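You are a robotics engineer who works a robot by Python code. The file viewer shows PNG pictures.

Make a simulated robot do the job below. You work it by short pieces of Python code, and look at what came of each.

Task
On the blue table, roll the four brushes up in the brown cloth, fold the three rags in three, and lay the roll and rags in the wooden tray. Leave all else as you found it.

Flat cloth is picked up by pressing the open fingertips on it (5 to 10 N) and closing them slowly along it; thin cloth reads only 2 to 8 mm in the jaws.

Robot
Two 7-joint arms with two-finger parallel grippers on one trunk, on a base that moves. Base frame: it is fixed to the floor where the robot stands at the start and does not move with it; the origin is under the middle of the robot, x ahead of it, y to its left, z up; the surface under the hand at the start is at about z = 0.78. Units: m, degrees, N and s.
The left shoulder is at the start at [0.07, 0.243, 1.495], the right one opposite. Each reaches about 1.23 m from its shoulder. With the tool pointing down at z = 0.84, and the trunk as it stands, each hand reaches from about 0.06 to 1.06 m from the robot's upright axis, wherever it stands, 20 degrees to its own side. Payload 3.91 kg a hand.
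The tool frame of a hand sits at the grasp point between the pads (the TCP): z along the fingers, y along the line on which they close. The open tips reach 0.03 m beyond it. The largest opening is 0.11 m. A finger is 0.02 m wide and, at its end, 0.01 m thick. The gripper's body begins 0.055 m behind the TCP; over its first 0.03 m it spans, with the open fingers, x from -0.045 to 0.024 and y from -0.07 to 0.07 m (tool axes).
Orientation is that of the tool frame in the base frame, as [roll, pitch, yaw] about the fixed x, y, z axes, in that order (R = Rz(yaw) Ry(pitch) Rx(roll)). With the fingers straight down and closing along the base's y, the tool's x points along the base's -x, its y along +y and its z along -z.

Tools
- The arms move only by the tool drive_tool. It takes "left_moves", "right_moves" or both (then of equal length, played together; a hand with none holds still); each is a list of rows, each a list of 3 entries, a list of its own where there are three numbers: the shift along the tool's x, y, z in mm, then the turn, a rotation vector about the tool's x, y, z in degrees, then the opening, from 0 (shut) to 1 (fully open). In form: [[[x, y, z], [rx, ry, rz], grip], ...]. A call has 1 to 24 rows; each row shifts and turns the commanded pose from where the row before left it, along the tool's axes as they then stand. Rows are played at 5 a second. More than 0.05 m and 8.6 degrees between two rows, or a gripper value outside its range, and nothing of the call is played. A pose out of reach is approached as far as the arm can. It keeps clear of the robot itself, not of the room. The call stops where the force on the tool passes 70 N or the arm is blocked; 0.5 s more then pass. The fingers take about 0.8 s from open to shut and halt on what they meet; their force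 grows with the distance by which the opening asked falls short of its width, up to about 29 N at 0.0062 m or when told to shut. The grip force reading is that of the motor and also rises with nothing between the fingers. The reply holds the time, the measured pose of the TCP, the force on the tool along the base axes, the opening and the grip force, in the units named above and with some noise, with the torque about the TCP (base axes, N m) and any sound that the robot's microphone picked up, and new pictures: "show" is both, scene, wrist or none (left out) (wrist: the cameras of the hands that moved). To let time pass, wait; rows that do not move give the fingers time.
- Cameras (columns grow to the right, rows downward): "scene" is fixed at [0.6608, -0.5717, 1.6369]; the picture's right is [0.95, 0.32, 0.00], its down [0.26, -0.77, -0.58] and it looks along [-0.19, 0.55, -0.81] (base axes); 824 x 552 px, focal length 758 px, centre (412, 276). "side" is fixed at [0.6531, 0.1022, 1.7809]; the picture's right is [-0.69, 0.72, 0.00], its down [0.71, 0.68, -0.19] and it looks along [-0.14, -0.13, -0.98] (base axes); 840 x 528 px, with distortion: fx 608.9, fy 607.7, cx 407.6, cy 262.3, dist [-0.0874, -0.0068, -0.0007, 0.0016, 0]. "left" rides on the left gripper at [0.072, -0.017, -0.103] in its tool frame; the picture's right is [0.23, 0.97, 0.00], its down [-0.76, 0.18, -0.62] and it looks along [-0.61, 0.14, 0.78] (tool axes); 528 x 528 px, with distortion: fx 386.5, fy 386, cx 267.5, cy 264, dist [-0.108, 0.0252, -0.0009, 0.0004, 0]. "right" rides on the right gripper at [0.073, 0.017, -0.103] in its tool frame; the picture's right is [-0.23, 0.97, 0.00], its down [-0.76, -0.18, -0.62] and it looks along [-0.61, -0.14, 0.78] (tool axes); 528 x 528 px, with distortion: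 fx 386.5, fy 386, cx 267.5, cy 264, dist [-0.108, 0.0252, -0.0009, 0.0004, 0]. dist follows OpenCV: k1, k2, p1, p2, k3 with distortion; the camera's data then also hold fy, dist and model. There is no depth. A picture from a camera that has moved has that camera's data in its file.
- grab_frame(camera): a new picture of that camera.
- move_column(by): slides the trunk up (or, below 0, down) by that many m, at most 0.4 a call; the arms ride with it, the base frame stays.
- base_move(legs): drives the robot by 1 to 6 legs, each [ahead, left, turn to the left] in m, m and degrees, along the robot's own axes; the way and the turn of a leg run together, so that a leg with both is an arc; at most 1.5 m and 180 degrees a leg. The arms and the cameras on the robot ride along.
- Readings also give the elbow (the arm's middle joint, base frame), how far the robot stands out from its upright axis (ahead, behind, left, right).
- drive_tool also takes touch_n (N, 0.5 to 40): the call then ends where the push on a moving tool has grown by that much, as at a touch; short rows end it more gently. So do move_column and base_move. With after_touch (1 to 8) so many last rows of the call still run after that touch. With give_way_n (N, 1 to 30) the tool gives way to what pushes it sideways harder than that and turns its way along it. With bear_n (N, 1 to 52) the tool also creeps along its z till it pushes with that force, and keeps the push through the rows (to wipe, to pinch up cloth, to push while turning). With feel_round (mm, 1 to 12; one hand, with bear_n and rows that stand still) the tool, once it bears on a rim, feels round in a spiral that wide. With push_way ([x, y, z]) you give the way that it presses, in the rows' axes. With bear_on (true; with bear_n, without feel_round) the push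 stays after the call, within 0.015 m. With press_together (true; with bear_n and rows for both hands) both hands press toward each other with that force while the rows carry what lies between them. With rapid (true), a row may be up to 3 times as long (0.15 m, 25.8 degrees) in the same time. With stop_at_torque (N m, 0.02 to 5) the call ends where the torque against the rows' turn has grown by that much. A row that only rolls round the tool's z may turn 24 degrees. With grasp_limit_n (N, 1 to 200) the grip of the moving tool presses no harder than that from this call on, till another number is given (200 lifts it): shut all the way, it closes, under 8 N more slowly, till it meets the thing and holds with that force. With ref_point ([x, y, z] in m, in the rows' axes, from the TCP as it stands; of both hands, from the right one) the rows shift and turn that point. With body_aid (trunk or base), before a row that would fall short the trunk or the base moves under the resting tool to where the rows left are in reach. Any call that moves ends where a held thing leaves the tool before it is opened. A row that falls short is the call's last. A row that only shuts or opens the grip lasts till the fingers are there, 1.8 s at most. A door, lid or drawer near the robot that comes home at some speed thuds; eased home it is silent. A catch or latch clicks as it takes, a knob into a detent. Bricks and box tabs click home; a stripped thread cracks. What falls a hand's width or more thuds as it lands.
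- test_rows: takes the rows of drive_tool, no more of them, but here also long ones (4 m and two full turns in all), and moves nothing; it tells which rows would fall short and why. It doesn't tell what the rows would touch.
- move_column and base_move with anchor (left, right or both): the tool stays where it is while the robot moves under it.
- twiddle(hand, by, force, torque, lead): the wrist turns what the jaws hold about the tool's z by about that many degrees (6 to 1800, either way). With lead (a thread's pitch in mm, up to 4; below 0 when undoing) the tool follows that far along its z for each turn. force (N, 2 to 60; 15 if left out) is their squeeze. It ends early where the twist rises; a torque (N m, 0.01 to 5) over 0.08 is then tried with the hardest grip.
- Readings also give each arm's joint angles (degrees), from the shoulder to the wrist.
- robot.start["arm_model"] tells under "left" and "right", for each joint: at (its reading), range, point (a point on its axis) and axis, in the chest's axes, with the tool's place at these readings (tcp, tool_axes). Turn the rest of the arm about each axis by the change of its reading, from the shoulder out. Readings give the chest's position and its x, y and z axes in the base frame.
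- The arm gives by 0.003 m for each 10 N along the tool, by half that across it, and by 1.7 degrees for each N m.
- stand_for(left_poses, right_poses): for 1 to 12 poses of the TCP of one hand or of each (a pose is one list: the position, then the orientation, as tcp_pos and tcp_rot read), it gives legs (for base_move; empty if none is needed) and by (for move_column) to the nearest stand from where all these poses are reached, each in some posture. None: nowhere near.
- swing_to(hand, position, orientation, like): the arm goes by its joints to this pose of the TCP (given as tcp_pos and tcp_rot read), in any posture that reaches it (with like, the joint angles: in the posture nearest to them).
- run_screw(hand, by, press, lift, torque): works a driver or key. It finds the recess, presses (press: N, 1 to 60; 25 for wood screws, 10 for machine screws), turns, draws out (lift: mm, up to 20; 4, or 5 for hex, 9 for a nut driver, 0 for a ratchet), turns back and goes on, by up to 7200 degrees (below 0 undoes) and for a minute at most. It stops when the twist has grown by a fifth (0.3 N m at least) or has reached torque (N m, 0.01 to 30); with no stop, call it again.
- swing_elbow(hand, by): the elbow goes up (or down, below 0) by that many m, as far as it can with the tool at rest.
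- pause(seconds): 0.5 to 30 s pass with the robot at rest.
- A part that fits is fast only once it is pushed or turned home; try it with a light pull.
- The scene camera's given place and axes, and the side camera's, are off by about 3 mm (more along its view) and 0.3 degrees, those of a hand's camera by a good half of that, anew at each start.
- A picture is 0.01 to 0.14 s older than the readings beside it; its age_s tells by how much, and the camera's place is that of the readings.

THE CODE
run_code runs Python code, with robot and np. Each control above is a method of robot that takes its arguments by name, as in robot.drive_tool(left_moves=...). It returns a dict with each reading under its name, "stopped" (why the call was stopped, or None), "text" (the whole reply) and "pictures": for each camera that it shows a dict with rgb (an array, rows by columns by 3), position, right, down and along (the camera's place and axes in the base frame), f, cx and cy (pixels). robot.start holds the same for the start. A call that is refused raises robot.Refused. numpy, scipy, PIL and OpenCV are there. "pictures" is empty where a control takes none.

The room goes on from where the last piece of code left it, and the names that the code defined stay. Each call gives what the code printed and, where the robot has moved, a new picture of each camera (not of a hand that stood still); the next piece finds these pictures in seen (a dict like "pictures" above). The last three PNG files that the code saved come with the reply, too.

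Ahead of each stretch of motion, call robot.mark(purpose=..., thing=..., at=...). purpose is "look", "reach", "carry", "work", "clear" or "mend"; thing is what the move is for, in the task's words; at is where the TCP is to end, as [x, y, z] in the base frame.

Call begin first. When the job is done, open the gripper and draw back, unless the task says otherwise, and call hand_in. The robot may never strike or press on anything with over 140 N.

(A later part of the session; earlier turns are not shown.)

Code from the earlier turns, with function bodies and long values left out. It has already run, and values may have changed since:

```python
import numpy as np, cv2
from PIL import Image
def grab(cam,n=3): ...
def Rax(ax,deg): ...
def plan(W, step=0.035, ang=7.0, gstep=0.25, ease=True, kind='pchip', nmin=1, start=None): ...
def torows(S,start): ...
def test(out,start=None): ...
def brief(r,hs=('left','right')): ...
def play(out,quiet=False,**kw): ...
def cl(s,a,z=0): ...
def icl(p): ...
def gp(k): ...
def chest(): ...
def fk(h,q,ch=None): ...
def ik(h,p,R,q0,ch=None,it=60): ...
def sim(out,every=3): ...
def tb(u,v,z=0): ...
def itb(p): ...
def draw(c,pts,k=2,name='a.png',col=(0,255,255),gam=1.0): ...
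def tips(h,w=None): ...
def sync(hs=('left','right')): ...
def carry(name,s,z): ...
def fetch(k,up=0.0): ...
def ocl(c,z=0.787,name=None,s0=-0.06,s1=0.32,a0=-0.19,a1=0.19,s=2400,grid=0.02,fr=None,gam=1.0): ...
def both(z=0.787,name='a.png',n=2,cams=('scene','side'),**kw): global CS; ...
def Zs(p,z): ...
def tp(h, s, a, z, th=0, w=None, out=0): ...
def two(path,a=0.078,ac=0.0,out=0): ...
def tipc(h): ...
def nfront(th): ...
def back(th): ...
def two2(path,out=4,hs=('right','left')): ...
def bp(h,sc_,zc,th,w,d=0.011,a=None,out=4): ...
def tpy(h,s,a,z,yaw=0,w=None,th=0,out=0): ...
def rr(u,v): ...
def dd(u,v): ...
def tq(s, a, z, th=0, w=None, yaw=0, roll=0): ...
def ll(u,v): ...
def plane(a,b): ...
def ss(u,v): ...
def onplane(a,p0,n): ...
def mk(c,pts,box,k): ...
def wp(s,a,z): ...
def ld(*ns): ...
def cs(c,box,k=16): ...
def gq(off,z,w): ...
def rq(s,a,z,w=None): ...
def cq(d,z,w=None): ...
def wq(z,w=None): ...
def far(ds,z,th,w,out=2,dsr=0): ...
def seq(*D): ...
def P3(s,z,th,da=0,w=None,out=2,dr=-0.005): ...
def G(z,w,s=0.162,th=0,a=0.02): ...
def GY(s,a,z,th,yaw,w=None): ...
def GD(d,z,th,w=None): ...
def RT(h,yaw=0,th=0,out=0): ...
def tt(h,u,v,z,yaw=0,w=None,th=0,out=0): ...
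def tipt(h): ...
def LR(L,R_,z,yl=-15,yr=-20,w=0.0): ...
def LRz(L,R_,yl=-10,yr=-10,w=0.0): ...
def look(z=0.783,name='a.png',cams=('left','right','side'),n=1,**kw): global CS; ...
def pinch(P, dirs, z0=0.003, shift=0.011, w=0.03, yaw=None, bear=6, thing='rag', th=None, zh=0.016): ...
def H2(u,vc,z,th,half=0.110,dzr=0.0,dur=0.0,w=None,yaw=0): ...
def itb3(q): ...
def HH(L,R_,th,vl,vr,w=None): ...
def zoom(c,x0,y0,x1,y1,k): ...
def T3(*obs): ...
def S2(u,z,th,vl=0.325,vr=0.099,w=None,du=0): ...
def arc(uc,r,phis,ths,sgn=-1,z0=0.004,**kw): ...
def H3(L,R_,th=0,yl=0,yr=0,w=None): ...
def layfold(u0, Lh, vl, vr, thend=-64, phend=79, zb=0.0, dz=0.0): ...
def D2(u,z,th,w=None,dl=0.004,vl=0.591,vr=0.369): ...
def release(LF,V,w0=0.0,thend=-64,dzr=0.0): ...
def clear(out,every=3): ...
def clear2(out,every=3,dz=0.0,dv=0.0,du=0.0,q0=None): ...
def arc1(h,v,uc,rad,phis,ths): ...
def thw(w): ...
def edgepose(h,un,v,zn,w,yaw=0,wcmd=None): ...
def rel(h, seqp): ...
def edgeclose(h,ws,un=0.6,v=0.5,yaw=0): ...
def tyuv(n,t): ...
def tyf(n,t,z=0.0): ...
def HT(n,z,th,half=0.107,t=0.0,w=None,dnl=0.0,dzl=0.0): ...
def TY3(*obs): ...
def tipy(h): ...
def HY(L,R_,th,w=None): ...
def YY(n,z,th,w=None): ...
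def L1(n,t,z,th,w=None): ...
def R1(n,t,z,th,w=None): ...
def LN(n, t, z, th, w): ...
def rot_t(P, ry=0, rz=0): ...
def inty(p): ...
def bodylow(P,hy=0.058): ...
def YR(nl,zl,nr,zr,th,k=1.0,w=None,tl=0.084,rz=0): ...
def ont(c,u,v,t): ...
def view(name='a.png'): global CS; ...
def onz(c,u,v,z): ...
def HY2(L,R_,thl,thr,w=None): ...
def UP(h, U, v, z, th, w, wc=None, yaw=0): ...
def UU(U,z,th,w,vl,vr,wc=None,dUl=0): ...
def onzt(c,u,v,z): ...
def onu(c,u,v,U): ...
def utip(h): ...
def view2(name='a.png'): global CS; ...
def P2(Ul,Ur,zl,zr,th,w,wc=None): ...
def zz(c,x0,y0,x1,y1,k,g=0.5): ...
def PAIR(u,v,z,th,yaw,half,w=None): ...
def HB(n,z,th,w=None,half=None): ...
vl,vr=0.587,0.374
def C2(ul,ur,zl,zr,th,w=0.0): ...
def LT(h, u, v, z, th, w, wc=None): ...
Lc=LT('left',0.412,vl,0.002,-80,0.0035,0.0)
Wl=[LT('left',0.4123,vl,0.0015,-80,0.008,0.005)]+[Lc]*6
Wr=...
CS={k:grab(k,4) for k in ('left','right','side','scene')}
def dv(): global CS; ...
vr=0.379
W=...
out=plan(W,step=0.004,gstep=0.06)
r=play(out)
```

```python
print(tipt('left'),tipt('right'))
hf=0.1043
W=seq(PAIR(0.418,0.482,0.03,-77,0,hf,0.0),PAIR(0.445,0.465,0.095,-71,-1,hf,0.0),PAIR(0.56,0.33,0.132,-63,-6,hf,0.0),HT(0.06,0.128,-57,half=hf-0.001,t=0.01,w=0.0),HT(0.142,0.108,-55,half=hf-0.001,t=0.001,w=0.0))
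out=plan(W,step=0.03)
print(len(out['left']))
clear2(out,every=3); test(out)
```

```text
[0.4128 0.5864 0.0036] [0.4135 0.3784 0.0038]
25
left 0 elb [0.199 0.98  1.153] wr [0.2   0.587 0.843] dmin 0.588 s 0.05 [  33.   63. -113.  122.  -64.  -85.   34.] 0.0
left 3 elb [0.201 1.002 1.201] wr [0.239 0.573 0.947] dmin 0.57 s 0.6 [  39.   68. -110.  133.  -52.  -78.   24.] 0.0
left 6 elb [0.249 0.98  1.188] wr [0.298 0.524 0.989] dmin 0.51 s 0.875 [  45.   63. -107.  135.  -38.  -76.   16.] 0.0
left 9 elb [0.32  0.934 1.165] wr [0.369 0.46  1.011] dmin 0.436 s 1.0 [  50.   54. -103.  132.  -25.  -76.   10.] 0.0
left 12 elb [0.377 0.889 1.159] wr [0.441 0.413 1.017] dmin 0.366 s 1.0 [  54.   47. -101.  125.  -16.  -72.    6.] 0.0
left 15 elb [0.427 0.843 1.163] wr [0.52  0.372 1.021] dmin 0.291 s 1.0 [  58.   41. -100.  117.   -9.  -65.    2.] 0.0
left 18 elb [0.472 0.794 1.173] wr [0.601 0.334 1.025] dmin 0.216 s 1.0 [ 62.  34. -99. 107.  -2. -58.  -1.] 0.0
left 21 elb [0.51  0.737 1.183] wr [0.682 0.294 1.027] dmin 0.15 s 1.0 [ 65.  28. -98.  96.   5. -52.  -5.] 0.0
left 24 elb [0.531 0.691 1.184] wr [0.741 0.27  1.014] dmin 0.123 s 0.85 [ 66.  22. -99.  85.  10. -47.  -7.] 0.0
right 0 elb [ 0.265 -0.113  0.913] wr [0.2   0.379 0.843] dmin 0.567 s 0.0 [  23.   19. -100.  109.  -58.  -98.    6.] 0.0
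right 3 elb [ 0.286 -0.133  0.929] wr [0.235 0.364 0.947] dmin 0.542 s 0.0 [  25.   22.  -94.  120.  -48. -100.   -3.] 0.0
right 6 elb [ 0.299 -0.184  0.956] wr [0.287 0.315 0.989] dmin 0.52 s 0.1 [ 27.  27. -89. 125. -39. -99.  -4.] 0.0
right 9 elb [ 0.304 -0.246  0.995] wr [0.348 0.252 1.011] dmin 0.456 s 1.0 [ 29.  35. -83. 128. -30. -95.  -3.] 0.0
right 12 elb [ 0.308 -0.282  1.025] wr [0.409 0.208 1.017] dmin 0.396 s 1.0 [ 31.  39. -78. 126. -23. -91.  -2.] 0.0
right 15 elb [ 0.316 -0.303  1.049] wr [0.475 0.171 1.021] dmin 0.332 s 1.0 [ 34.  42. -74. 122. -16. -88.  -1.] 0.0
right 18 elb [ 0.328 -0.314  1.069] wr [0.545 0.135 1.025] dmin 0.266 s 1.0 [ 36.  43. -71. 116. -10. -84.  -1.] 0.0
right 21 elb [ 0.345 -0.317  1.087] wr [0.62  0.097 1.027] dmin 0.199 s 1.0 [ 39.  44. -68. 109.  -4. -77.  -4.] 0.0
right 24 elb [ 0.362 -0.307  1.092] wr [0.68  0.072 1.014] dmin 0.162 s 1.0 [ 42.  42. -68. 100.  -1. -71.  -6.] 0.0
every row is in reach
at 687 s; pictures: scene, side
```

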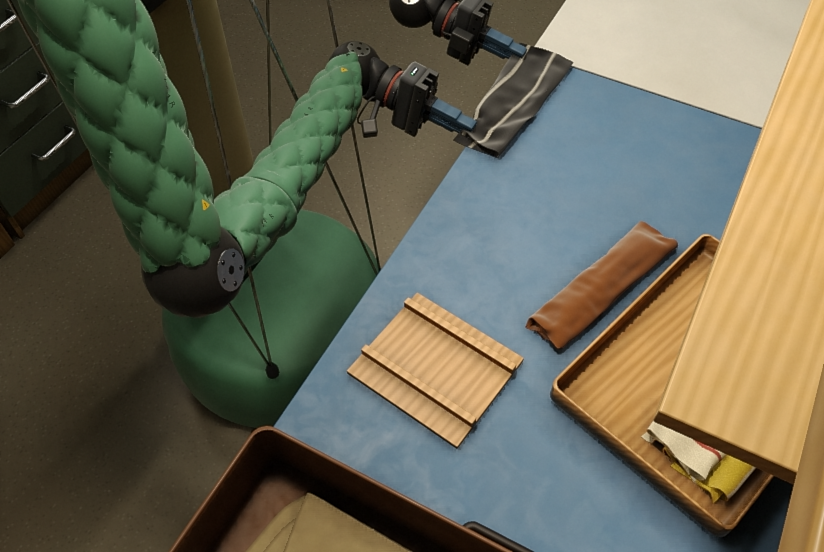

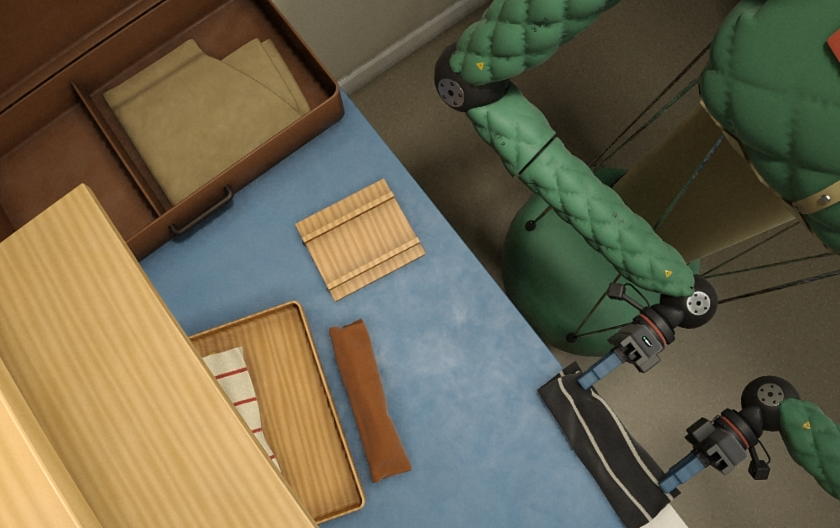

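```python
out=plan(W,step=0.032); print(len(out['left']))
robot.mark(purpose='carry',thing='dark rag',at=list(W['left'][-1][0]))
r=play(out)
print(tipy('left'),tipy('right'))
view2()
Image.fromarray(zoom(CS['scene'],620,380,790,520,8)).save('b.png')
```

```text
24
  err left [ 1.2  0.  -1.5] 0.24
  err right [ 0.5 -0.2 -0.5] 0.22
t 692.5 stopped: None
  left pos [0.9153, 0.0762, 0.9037] rot [125.1, 0.2, 63.4] F [0.0, 0.6, 0.9] w 0.003 gf 29.4 elb [0.639, 0.604, 1.188] q [66.6, 23.7, -98.7, 88.3, 8.6, -48.7, -5.9]
  right pos [0.8217, -0.1086, 0.9047] rot [-125.1, 0.0, -116.9] F [0.8, -0.2, 1.0] w 0.0035 gf 25.4 elb [0.306, -0.369, 1.088] q [40.8, 42.9, -67.1, 103.0, -1.7, -72.8, -5.7]
  > left joints allow a turn about the tool's z of: [210.0, -210.0]
  > right joints allow a turn about the tool's z of: [210.0, -220.0]
[0.1431 0.1049 0.1064] [ 0.1424 -0.1024  0.1074]
at 693 s; pictures: scene, right, left, side, a.png, b.png
```

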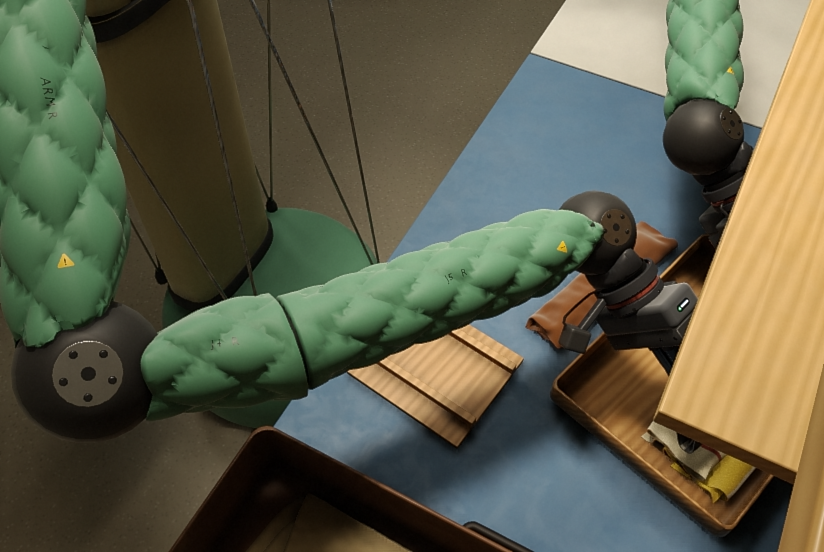

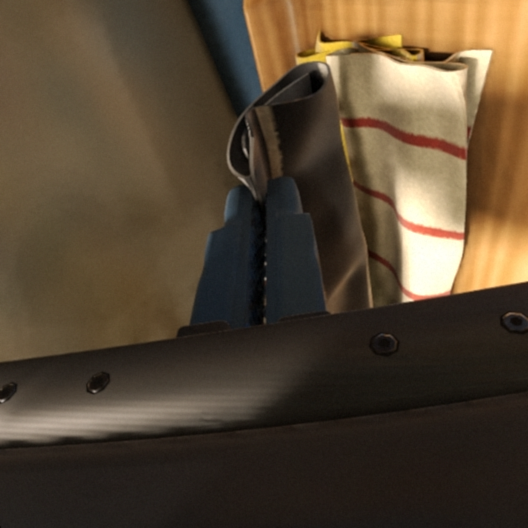

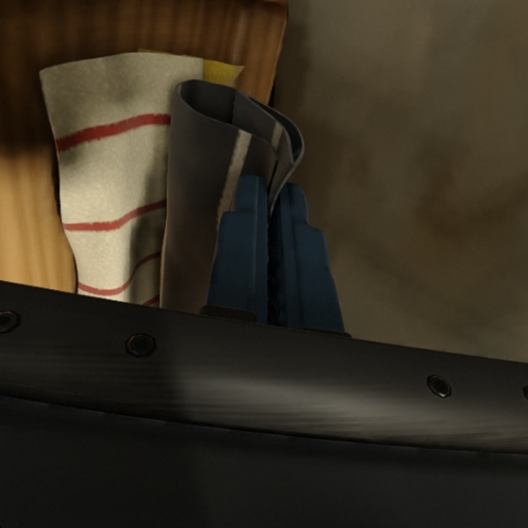

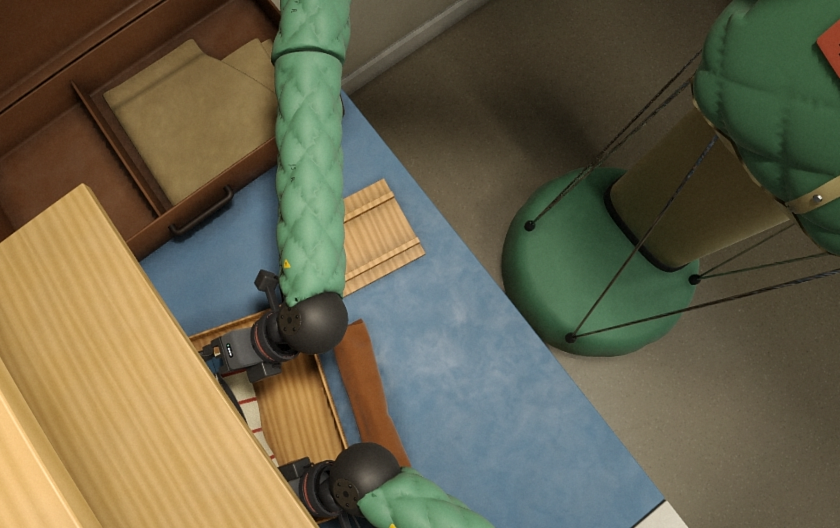

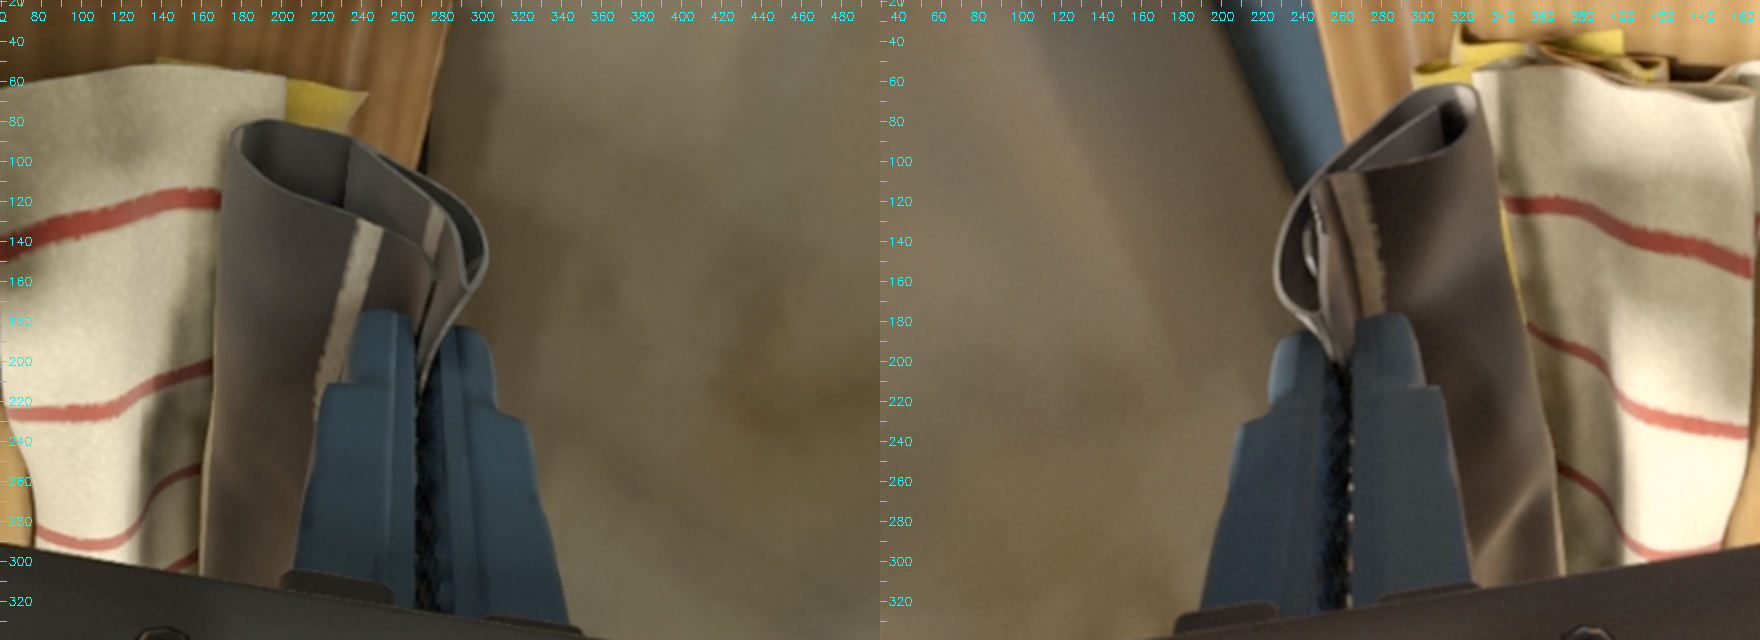

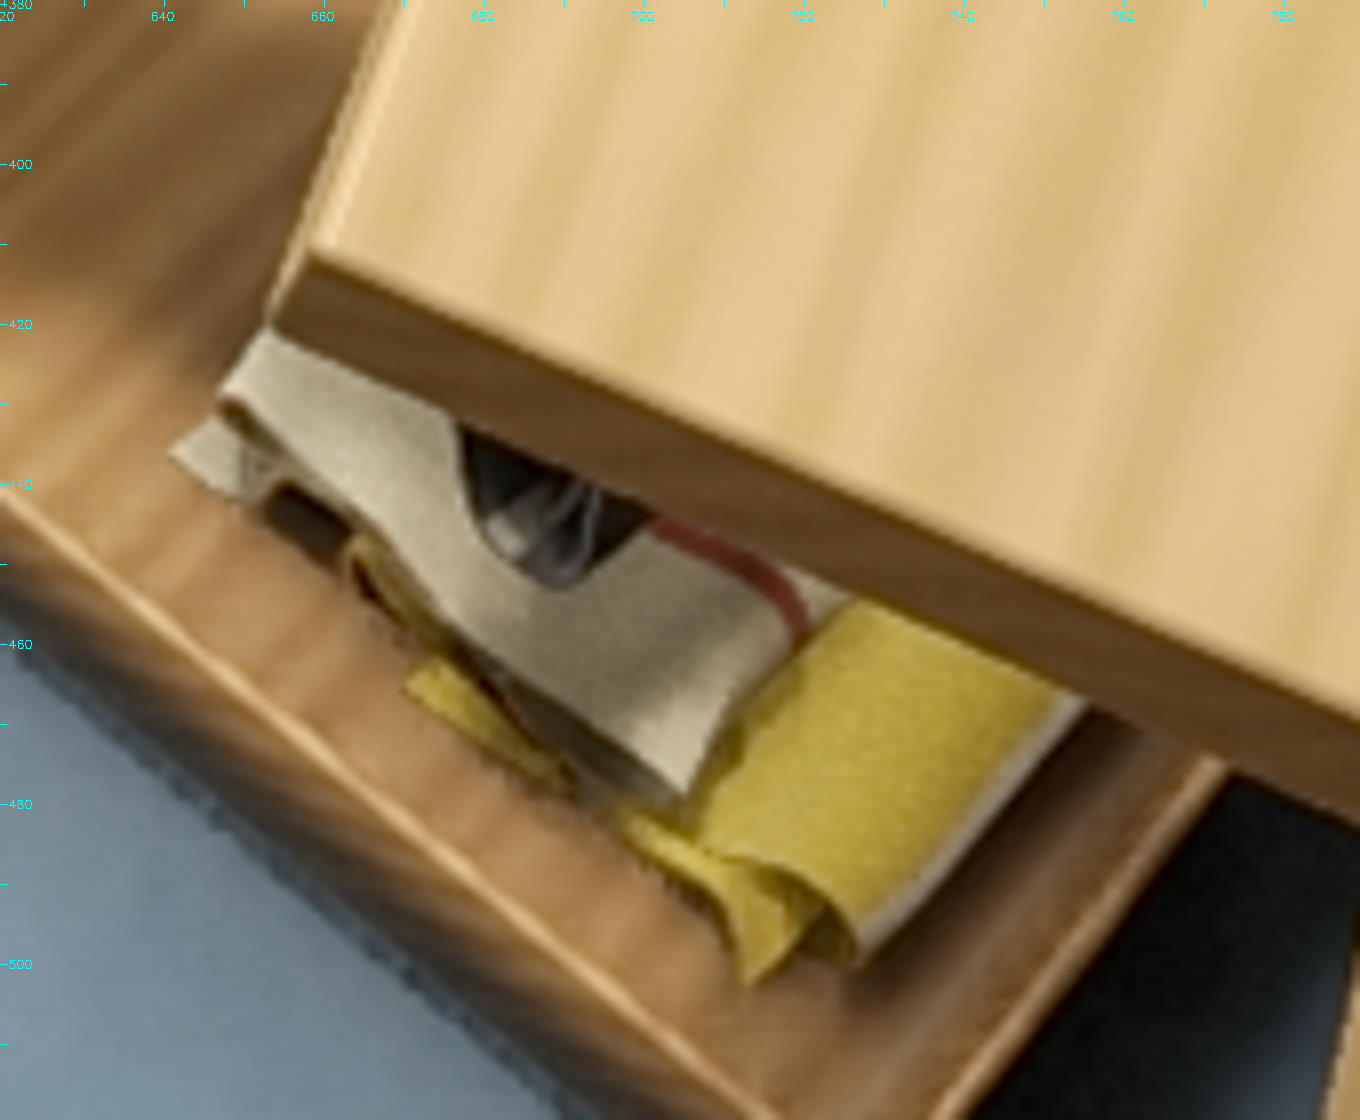

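```python
print(TY3((CS['right'],318,63),(CS['scene'],687,452)),[ont(CS['left'],*p,0.128) for p in [(195,79),(177,87),(235,92)]])
print('beige far R',TY3((CS['right'],326,56),(CS['scene'],705,479)),'beige apex R',TY3((CS['right'],467,65),(CS['scene'],647,429)))
look(0.80,'a.png',cams=('left','right'),s0=0.08,s1=0.26,a0=-0.17,a1=0.17,fr=tyf,grid=0.02)
```

```text
(array([ 0.1615, -0.1384,  0.0562]), [0.0001, 0.0001]) [array([0.171, 0.128, 0.037]), array([0.152, 0.128, 0.044]), array([0.177, 0.128, 0.057])]
beige far R (array([ 0.1933, -0.1324,  0.0236]), [0.0007, 0.0007]) beige apex R (array([ 0.1116, -0.1309,  0.0259]), [0.0001, 0.0001])
at 693 s; pictures: a.png
```

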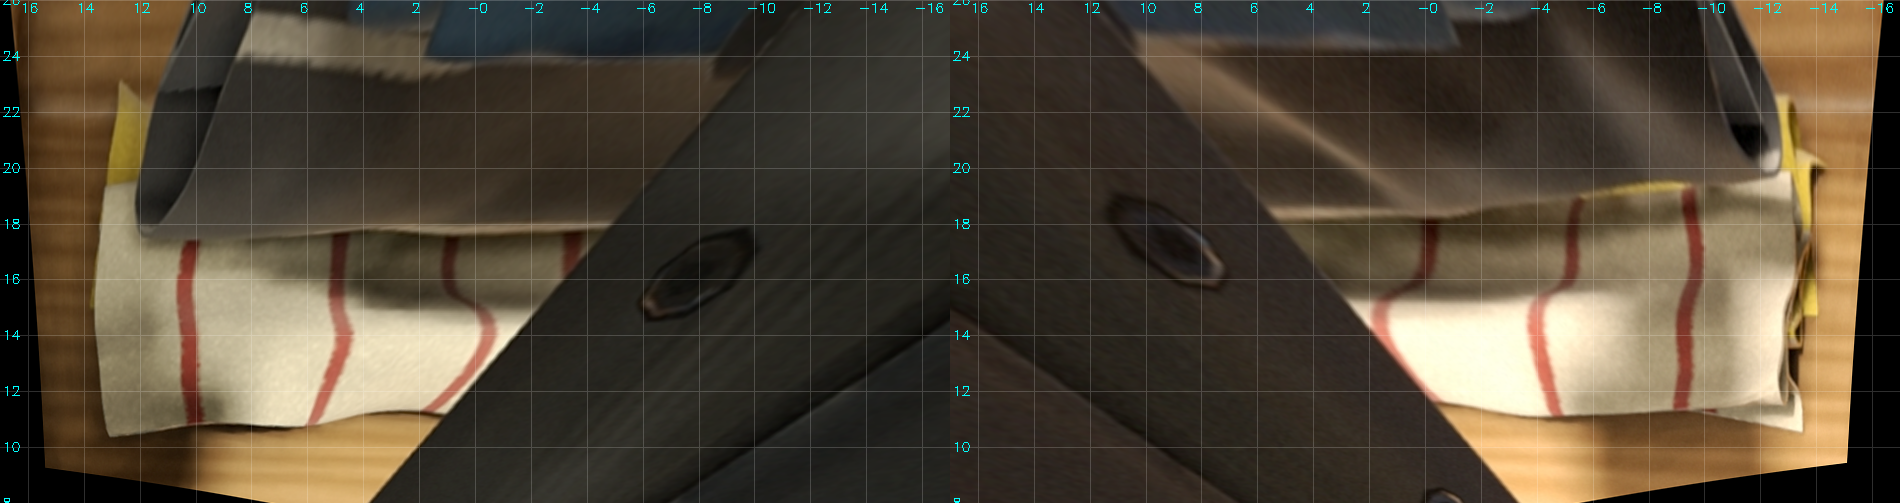

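```python
def HB(n,z,th,w=None,dnl=0.0,dzl=0.0): return HT(n,z,th,half=hf-0.0005,t=0.002,w=w,dnl=dnl,dzl=dzl)
W=seq(HB(0.134,0.078,-55,0.0,0.004,0.006),HB(0.113,0.053,-54,0.0,0.002,0.004),HB(0.091,0.030,-52,0.0,-0.002,0.001))
out=plan(W,step=0.012)
print({h:bodylow(W[h][-1]) for h in W})
robot.mark(purpose='carry',thing='dark rag',at=list(W['left'][-1][0]))
r=play(out)
view()
Image.fromarray(zoom(CS['scene'],600,370,770,510,8)).save('b.png')
```

```text
{'left': array([-0.014,  0.061,  0.038]), 'right': array([-0.012, -0.057,  0.037])}
  err left [ 1.1  0.2 -1.1] 0.14
  err right [ 0.4 -0.4 -0.6] 0.24
t 694.9 stopped: None
  left pos [0.8693, 0.1011, 0.8284] rot [128.1, 0.0, 63.4] F [0.0, 0.2, 0.9] w 0.003 gf 28.6 elb [0.617, 0.618, 1.149] q [61.6, 24.9, -100.2, 88.9, 4.8, -48.9, -3.9]
  right pos [0.7771, -0.0858, 0.8279] rot [-128.1, 0.2, -116.8] F [0.7, -0.3, 1.3] w 0.0035 gf 25.6 elb [0.284, -0.357, 1.058] q [35.9, 41.7, -69.2, 101.9, -4.8, -71.5, -1.8]
  > left joints allow a turn about the tool's z of: [210.0, -210.0]
  > right joints allow a turn about the tool's z of: [210.0, -220.0]
[0.0899 0.1064 0.0299] [ 0.0915 -0.1019  0.0294]
at 695 s; pictures: scene, right, left, side, a.png, b.png
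```

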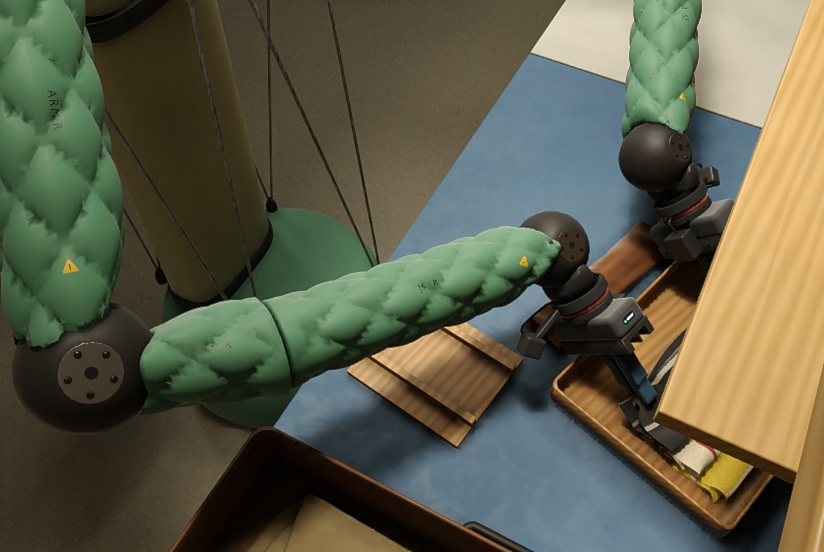

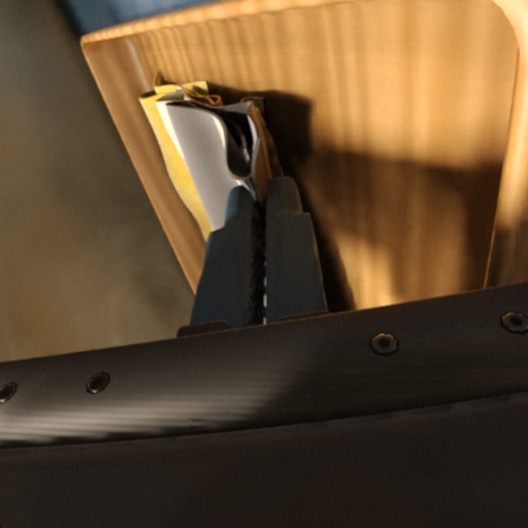

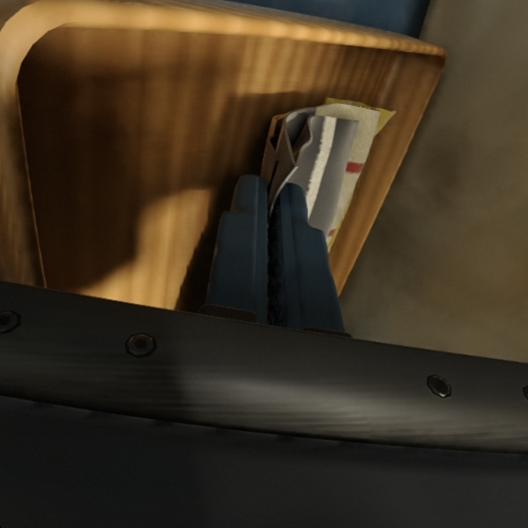

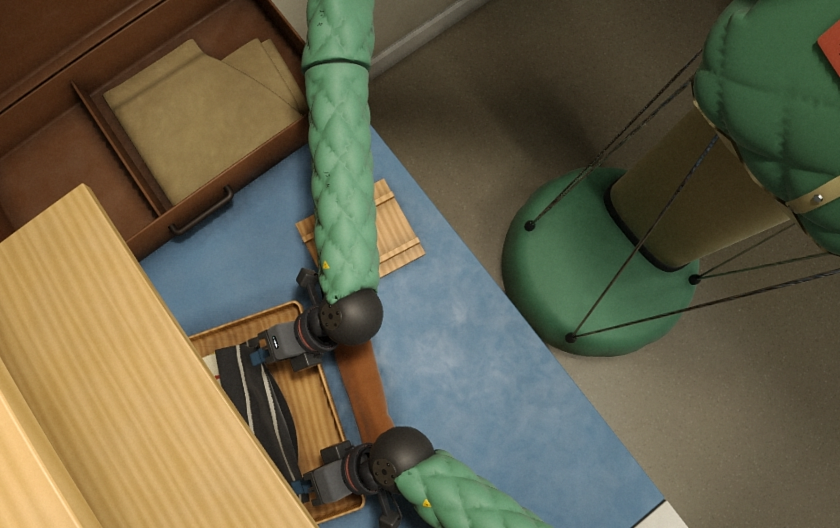

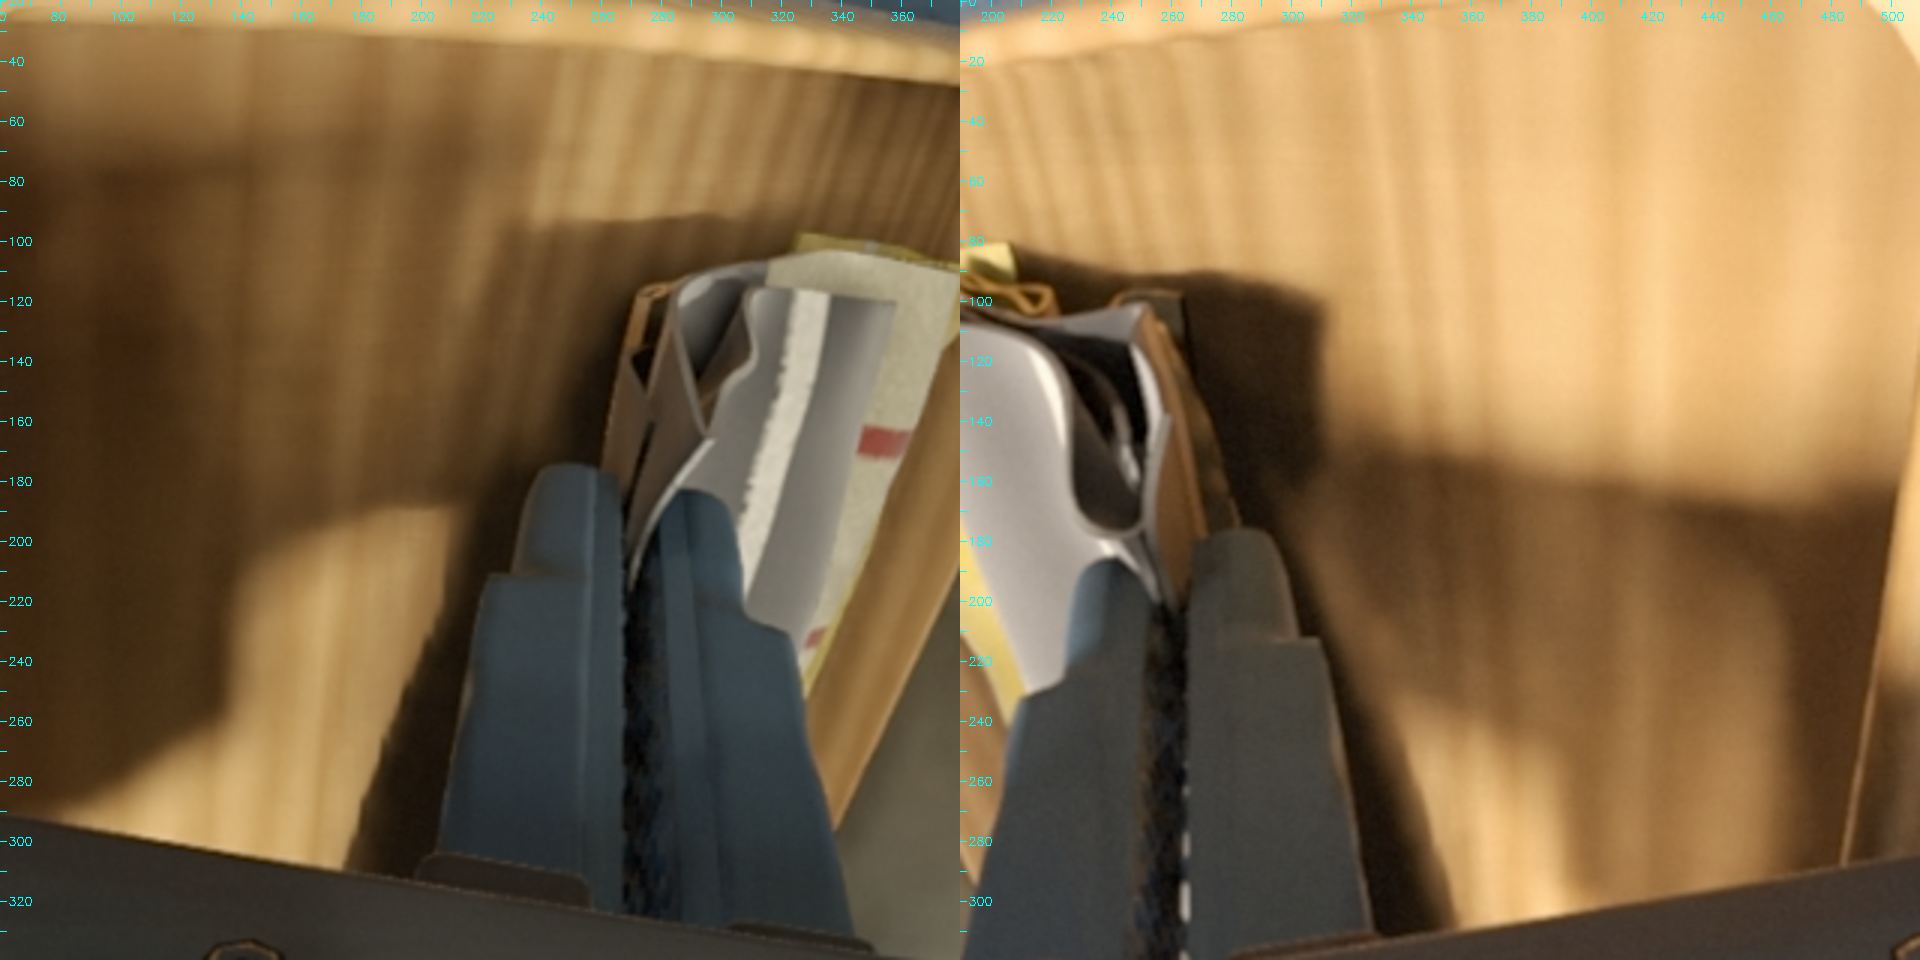

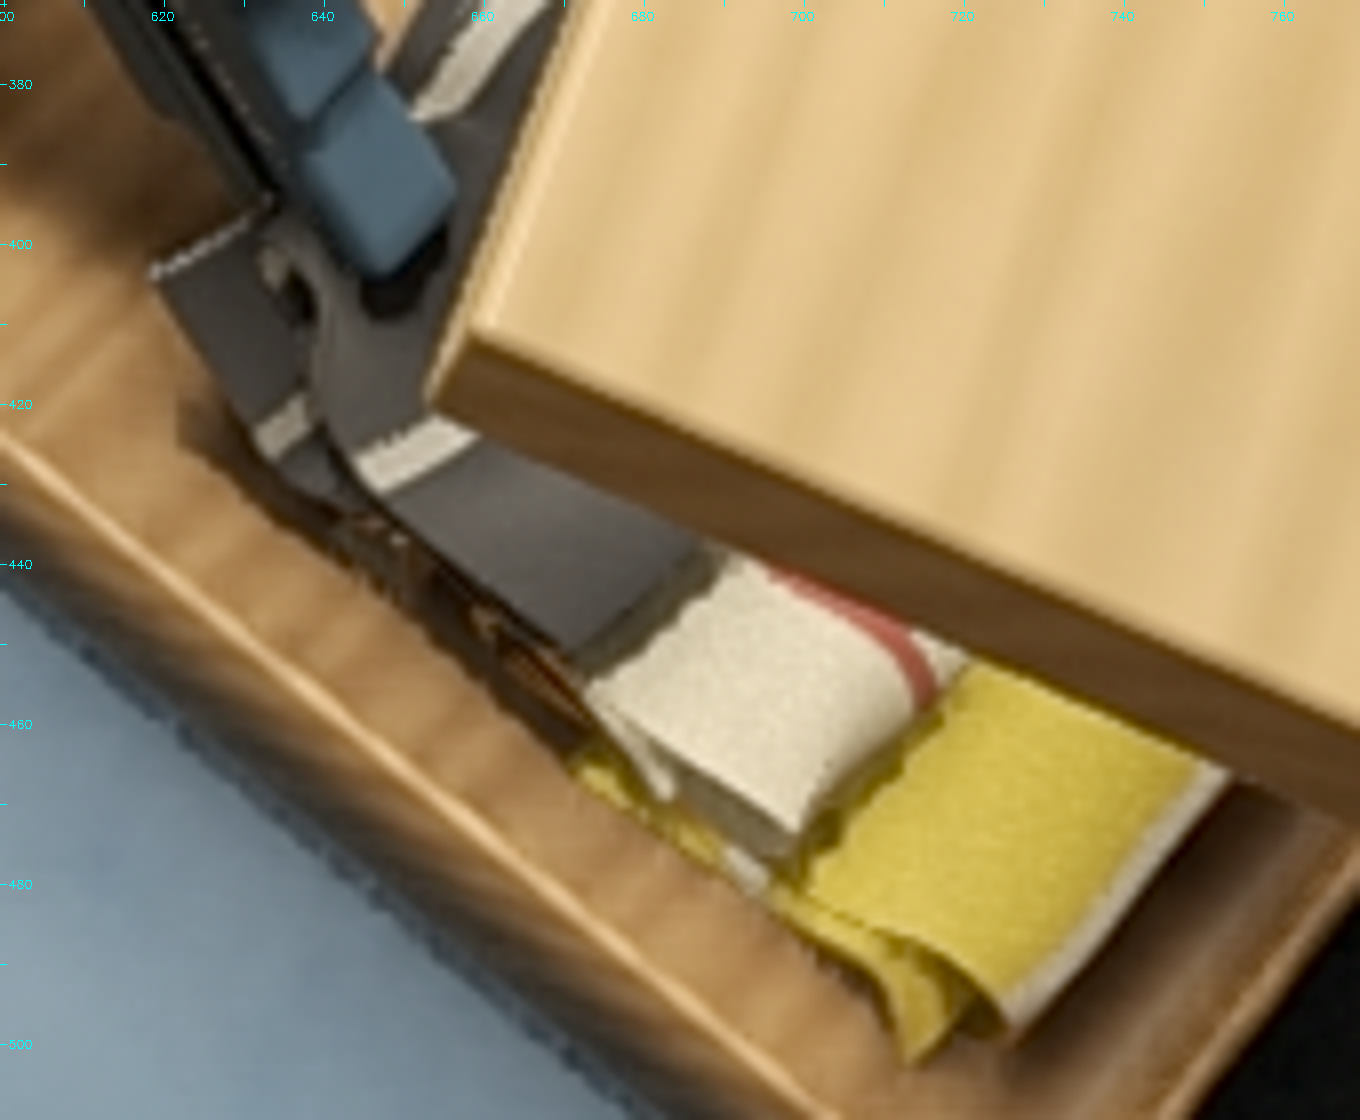

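```python
W=seq(HB(0.0915,0.033,-52,0.013,-0.002,0.001),HB(0.064,0.039,-49,0.014,-0.002,0.001),HB(0.042,0.078,-38,0.016))
out=plan(W,step=0.013,gstep=0.05)
for i in range(0,len(out['left']),2): print({h:bodylow(out[h][i],0.064) for h in out})
robot.mark(purpose='clear',thing='dark rag',at=list(W['left'][-1][0]))
r=play(out,quiet=True)
view()
Image.fromarray(zoom(CS['scene'],600,370,770,510,8)).save('b.png')
look(0.80,'c.png',cams=('left','right','side'),s0=0.0,s1=0.26,a0=-0.17,a1=0.17,fr=tyf,grid=0.02)
```

```text
{'left': array([-0.017,  0.061,  0.033]), 'right': array([-0.015, -0.057,  0.032])}
{'left': array([-0.017,  0.061,  0.036]), 'right': array([-0.015, -0.057,  0.035])}
{'left': array([-0.042,  0.061,  0.046]), 'right': array([-0.04 , -0.057,  0.045])}
{'left': array([-0.055,  0.061,  0.067]), 'right': array([-0.054, -0.057,  0.066])}
{'left': array([-0.061,  0.061,  0.098]), 'right': array([-0.061, -0.057,  0.098])}
[0.0424 0.1056 0.0768] [ 0.0429 -0.1021  0.0774]
at 698 s; pictures: scene, right, left, side, a.png, b.png, c.png
```

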